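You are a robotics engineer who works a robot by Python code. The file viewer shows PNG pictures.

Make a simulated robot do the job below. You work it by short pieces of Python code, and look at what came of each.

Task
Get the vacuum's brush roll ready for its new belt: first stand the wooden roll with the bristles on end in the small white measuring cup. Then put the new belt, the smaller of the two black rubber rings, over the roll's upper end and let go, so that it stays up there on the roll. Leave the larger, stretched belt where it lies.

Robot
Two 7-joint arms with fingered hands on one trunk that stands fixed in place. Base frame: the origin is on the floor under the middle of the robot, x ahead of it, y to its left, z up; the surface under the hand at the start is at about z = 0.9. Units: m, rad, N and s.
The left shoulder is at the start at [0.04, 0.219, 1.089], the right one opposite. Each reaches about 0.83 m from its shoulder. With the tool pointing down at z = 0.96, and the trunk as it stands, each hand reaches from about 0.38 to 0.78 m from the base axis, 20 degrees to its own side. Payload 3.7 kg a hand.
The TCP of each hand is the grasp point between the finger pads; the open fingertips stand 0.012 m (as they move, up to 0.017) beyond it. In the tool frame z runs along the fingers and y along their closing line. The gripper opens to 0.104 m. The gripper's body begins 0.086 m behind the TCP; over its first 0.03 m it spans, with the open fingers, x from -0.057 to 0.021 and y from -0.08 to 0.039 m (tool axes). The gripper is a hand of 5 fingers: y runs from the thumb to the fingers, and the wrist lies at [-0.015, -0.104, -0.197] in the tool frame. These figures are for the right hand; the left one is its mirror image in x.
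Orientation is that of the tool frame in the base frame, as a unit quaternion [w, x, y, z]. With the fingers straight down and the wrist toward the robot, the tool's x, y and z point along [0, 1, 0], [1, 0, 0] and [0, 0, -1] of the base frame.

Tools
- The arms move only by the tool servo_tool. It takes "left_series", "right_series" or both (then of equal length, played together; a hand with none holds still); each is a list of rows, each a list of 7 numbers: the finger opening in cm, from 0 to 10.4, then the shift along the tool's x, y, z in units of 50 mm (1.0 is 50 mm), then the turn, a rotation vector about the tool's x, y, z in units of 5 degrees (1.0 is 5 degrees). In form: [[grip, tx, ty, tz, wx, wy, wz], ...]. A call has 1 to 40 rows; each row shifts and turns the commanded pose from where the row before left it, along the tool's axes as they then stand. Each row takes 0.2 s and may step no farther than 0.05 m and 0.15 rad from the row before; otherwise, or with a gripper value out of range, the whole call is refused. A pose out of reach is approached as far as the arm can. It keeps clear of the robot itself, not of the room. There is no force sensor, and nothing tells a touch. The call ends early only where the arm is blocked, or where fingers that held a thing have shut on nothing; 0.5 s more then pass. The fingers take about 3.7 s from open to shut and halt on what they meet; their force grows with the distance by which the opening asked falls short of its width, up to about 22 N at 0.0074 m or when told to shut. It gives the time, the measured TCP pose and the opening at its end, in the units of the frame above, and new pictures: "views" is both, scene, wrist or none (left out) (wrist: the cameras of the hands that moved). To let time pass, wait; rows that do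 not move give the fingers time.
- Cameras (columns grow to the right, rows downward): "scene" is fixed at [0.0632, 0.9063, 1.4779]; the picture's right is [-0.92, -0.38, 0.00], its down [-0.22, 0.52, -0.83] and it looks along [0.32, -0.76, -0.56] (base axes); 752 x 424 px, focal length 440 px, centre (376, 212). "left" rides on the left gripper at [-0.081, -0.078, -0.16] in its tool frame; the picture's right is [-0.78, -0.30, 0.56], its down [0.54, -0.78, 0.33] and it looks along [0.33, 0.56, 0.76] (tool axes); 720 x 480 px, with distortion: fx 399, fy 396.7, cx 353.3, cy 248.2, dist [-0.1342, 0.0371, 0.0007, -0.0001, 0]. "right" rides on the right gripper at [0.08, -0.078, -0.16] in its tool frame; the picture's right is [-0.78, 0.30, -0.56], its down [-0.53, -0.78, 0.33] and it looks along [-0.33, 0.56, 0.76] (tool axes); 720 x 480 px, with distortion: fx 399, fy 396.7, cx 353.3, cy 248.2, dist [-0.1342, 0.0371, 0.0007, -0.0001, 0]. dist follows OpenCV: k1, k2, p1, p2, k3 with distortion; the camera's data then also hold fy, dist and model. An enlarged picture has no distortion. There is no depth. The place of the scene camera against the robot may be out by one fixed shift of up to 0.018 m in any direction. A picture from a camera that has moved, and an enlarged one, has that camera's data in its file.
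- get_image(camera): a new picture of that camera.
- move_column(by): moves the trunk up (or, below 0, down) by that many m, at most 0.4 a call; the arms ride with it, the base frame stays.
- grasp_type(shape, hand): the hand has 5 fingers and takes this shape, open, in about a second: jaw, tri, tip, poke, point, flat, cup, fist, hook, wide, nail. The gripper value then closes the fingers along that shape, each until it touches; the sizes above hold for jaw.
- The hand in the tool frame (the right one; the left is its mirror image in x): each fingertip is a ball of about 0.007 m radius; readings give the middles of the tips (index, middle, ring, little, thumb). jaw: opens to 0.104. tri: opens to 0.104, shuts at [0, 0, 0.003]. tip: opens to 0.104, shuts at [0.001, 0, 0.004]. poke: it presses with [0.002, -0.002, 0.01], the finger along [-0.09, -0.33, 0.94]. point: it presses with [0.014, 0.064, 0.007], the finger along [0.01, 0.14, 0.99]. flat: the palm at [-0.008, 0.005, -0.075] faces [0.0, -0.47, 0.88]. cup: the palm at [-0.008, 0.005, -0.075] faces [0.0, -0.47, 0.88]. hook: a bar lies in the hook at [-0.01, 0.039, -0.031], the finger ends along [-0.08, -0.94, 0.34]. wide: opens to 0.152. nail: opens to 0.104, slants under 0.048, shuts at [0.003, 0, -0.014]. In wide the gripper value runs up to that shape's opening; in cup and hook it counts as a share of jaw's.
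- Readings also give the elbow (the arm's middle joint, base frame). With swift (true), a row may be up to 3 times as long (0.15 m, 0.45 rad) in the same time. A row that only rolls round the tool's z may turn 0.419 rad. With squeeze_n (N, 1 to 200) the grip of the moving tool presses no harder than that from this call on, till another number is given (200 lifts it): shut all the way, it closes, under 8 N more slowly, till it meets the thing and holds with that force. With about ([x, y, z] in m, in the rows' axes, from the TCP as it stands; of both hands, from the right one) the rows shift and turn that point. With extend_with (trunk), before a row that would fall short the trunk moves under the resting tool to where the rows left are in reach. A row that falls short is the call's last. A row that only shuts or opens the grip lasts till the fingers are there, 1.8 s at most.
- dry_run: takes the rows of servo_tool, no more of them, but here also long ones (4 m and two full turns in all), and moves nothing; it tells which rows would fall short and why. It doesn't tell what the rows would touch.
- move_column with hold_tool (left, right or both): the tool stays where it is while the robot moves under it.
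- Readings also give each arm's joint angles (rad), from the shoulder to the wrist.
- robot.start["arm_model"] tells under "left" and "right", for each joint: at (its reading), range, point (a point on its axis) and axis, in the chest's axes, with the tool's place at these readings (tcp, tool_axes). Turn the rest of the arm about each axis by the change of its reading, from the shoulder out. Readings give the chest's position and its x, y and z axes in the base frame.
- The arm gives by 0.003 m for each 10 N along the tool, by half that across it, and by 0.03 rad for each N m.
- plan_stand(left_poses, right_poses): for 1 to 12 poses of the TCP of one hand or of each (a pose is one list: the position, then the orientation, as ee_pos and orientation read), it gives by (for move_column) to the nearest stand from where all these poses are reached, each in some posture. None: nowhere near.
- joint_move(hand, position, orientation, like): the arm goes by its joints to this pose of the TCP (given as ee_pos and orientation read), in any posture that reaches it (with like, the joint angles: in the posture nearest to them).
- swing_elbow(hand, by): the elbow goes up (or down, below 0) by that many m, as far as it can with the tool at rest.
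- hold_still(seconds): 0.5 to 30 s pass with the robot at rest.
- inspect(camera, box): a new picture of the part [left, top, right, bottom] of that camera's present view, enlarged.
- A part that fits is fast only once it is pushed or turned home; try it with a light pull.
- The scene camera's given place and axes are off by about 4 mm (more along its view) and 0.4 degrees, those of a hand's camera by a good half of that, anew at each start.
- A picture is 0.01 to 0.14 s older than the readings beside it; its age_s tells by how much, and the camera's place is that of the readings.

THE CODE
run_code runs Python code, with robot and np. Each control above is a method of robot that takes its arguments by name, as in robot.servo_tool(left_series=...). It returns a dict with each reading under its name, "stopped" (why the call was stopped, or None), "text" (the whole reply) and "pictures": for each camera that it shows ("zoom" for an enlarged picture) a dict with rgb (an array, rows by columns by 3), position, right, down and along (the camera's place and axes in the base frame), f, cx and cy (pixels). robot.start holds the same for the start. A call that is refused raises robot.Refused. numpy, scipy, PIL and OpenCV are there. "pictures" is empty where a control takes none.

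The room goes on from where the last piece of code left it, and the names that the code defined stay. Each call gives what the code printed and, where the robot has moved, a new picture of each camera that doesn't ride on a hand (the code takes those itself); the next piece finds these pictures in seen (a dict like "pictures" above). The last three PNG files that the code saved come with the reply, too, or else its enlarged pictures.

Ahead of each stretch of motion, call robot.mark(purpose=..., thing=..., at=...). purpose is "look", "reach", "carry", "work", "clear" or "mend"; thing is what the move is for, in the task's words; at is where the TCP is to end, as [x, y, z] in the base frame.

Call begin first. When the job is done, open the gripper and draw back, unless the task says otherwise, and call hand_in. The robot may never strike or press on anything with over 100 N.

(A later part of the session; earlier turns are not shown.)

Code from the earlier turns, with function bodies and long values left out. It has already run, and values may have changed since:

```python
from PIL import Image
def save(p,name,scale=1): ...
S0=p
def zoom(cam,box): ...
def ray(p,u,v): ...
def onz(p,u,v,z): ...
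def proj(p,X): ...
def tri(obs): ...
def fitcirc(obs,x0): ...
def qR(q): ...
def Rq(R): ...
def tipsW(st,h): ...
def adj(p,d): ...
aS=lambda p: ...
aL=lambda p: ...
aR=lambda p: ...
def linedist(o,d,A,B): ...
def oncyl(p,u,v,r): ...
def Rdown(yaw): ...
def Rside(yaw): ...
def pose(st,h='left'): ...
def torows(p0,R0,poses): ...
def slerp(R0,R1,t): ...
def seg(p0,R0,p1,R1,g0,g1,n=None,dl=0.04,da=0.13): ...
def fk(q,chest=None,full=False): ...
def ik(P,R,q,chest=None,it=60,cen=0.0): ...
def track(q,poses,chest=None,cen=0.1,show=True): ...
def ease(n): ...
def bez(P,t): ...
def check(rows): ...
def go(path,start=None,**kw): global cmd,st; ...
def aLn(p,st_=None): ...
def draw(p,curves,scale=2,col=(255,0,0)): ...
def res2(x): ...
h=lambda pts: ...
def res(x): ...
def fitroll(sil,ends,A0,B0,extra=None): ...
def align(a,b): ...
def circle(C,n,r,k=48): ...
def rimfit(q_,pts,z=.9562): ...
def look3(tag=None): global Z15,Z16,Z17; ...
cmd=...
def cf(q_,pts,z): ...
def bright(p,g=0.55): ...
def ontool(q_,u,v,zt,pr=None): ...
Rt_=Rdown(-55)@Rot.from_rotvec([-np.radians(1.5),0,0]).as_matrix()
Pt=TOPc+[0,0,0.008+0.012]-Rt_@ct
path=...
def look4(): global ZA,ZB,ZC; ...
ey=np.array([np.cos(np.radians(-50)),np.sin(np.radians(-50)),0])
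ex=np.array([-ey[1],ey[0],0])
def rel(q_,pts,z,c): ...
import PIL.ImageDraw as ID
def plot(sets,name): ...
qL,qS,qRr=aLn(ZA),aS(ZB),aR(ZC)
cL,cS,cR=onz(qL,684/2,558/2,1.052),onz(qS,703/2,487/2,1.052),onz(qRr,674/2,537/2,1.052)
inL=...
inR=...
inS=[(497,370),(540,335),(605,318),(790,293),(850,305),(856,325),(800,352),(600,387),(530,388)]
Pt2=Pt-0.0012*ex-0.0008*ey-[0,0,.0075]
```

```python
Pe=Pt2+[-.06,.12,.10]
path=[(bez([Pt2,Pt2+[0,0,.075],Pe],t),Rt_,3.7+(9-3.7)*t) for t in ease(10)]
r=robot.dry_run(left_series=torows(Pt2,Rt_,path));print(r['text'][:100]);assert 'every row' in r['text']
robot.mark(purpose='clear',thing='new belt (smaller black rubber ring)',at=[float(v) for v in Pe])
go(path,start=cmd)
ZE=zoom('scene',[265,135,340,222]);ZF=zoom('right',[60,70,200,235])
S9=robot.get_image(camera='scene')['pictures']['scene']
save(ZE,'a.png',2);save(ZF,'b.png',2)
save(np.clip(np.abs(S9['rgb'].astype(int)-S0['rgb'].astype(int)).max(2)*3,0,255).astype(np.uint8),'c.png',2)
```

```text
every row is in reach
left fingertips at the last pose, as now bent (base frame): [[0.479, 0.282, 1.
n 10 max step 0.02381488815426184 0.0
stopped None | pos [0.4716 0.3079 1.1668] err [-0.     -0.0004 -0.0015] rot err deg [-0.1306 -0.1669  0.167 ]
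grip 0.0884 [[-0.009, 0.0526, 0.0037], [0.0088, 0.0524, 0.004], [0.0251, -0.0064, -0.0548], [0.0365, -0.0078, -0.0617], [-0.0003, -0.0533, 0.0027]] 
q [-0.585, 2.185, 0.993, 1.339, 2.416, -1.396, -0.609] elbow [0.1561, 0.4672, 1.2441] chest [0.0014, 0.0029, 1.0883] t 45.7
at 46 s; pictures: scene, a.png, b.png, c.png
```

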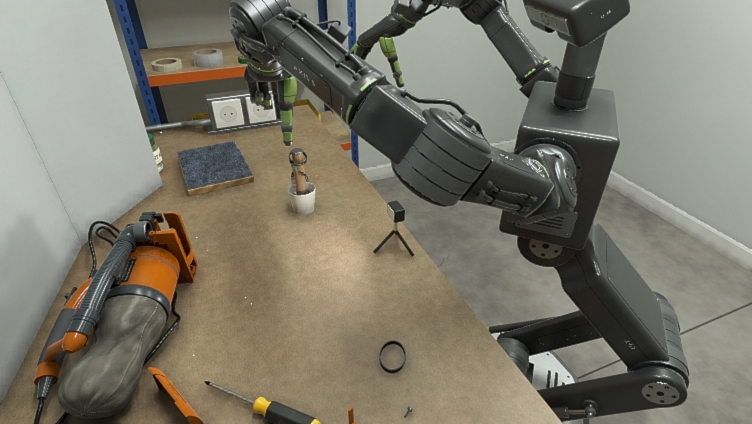

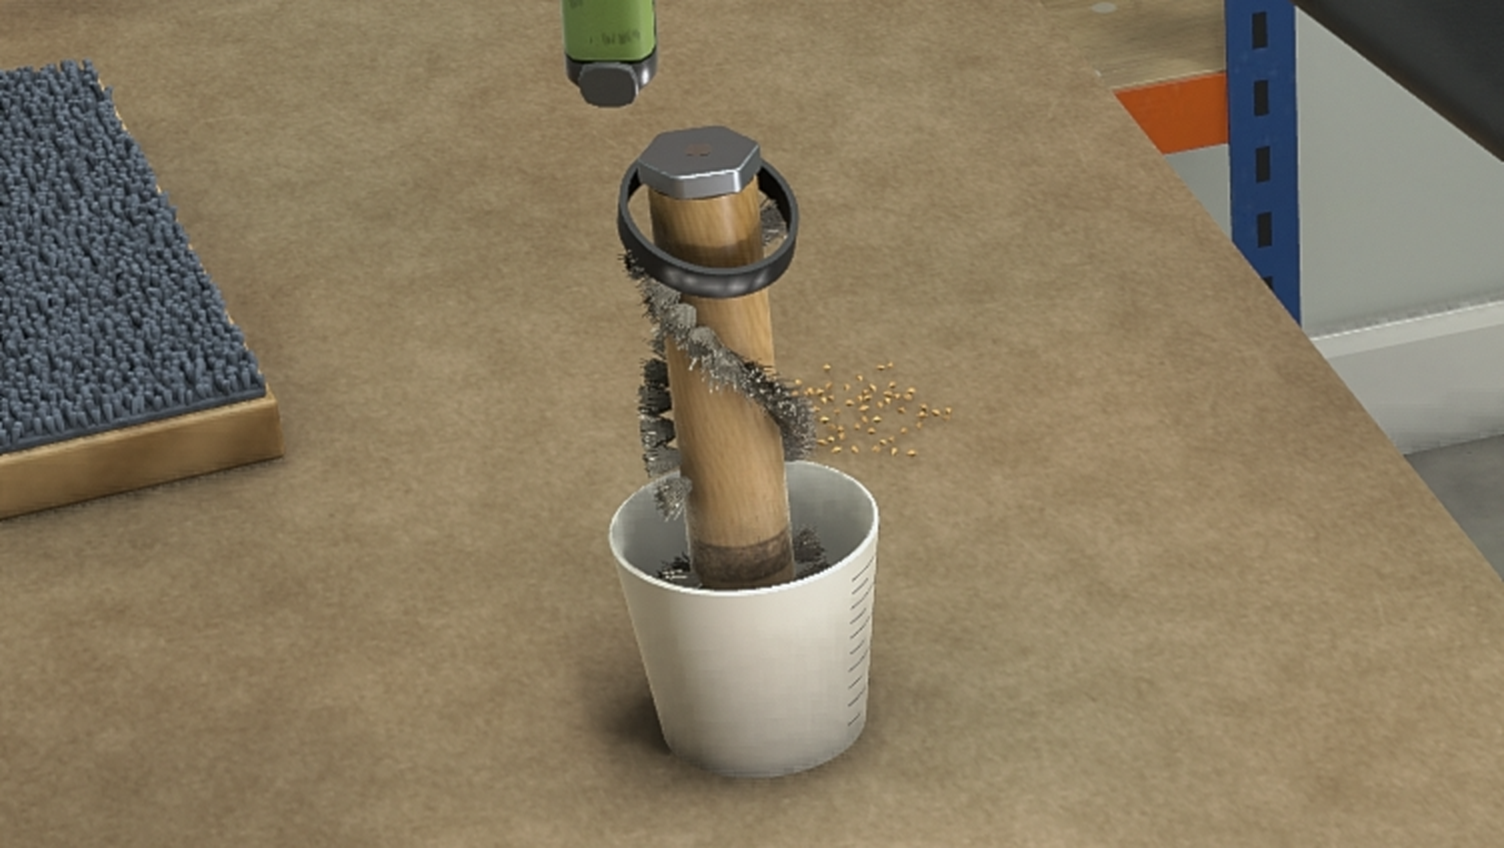

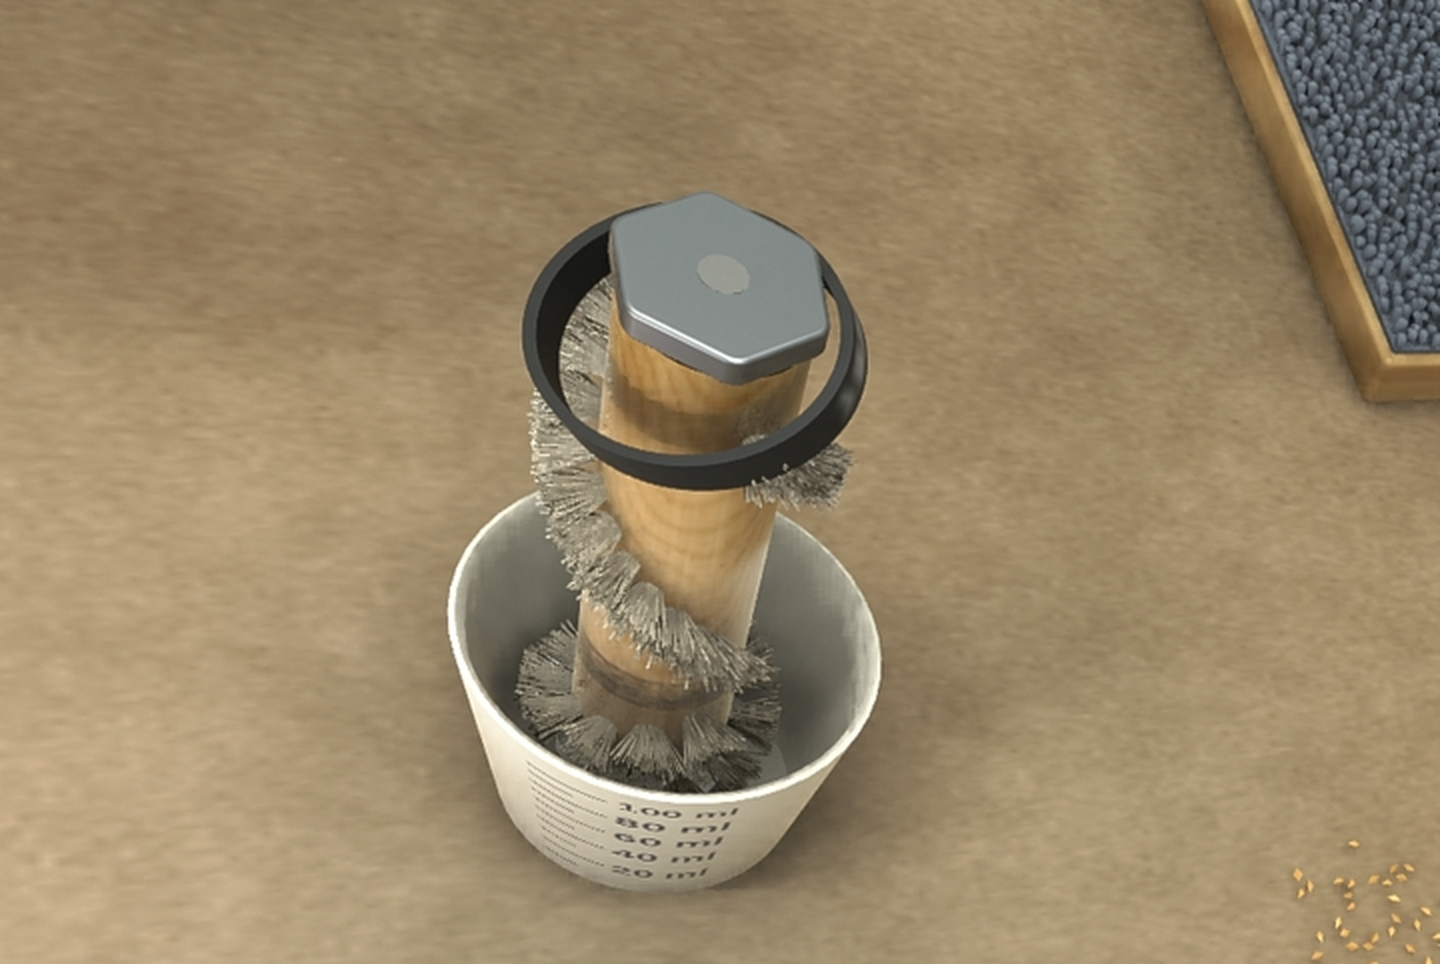

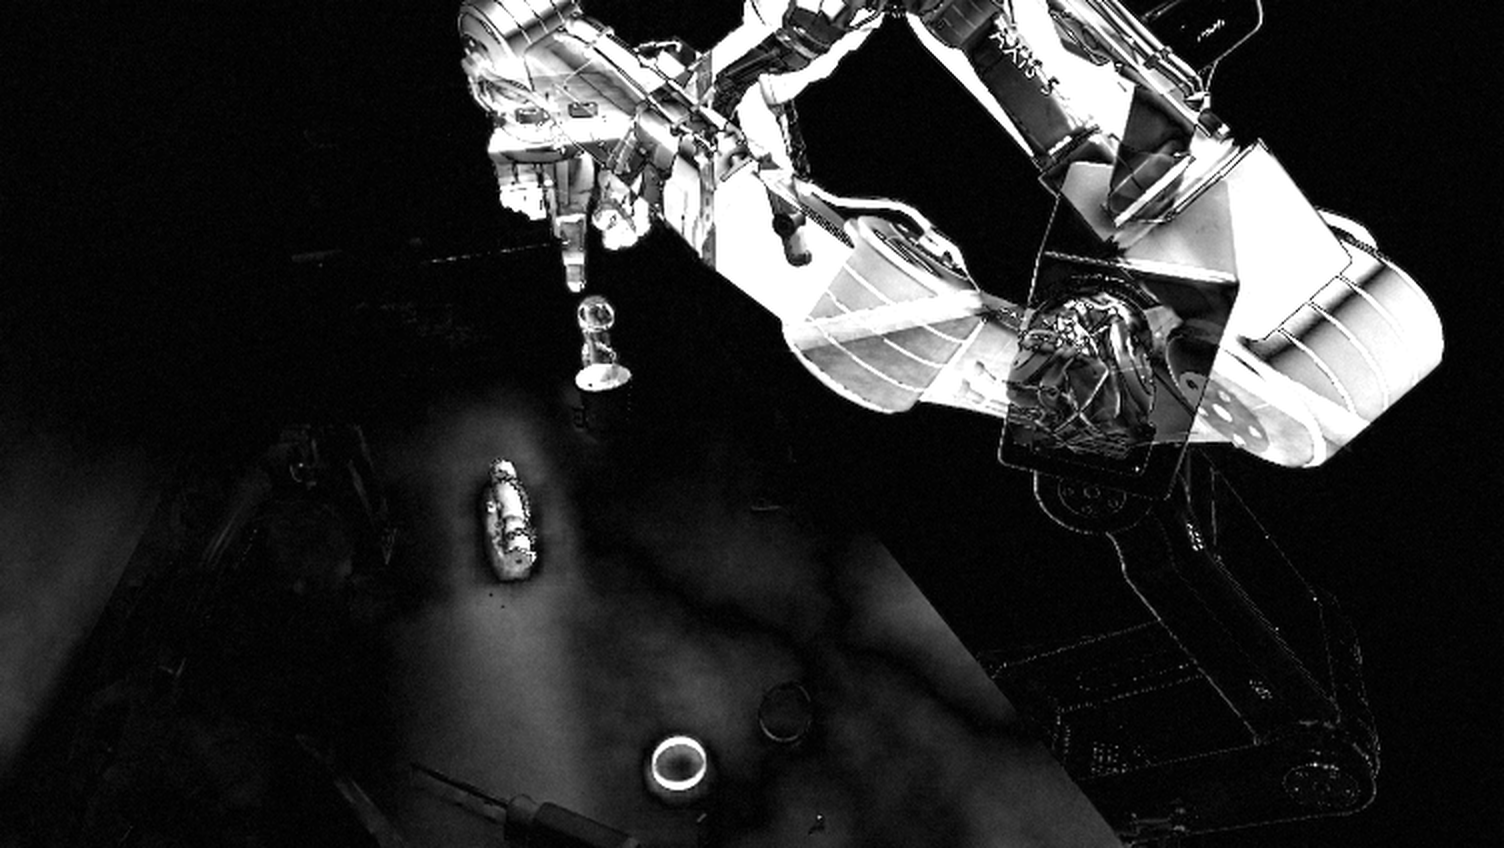

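```python
ZB1=zoom('scene',[275,122,325,172])
robot.hold_still(seconds=3)
ZB2=zoom('scene',[275,122,325,172])
save(np.concatenate([z['rgb'][180:424,250:470] for z in (ZB,ZB1,ZB2)],1),'a.png',2)
S10=robot.get_image(camera='scene')['pictures']['scene']
save(np.concatenate([z['rgb'][330:424,300:430] for z in (S0,S10)],1),'b.png',5)
```

```text
at 49 s; pictures: scene, a.png, b.png
```

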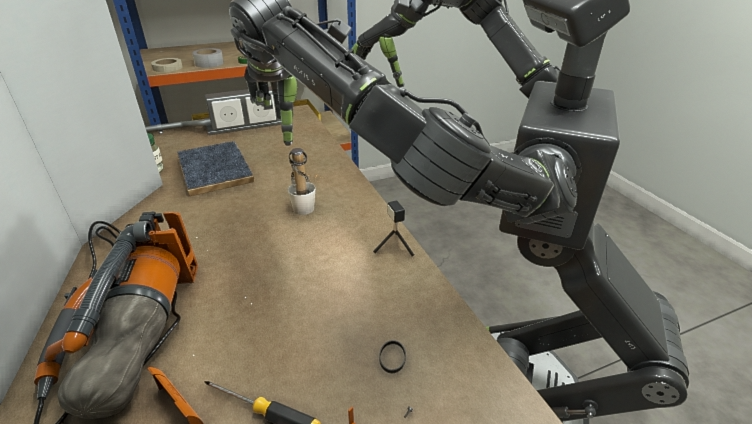

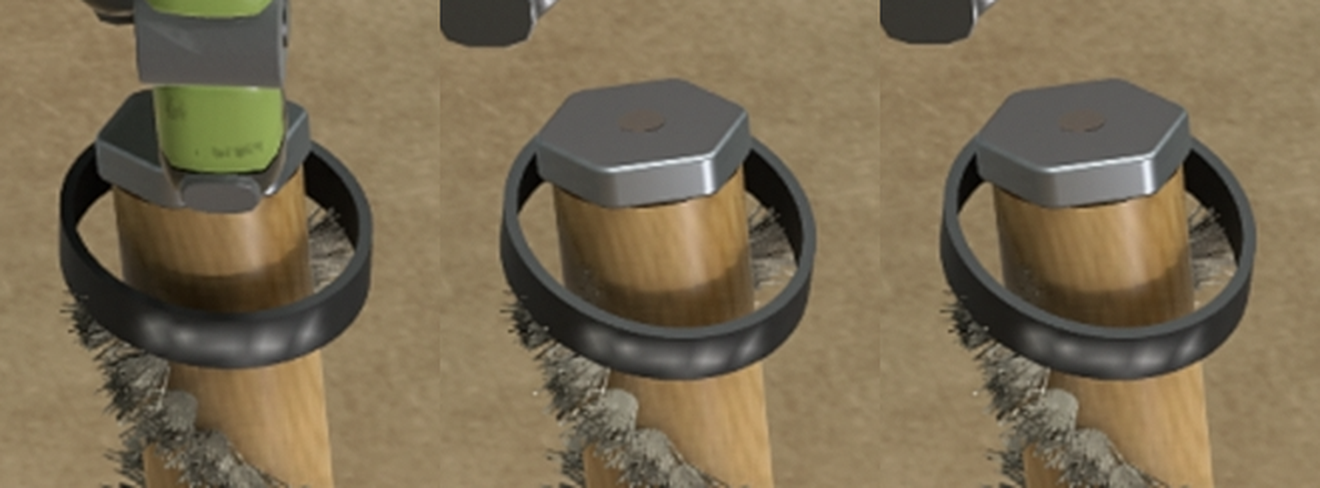

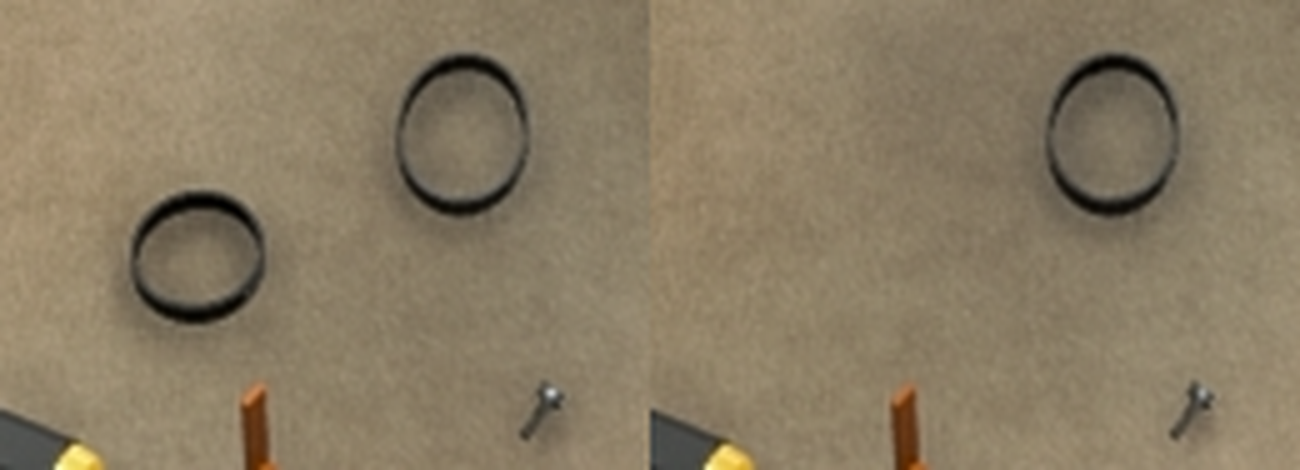

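Request:
hand_in()

```text
Handed in.
```

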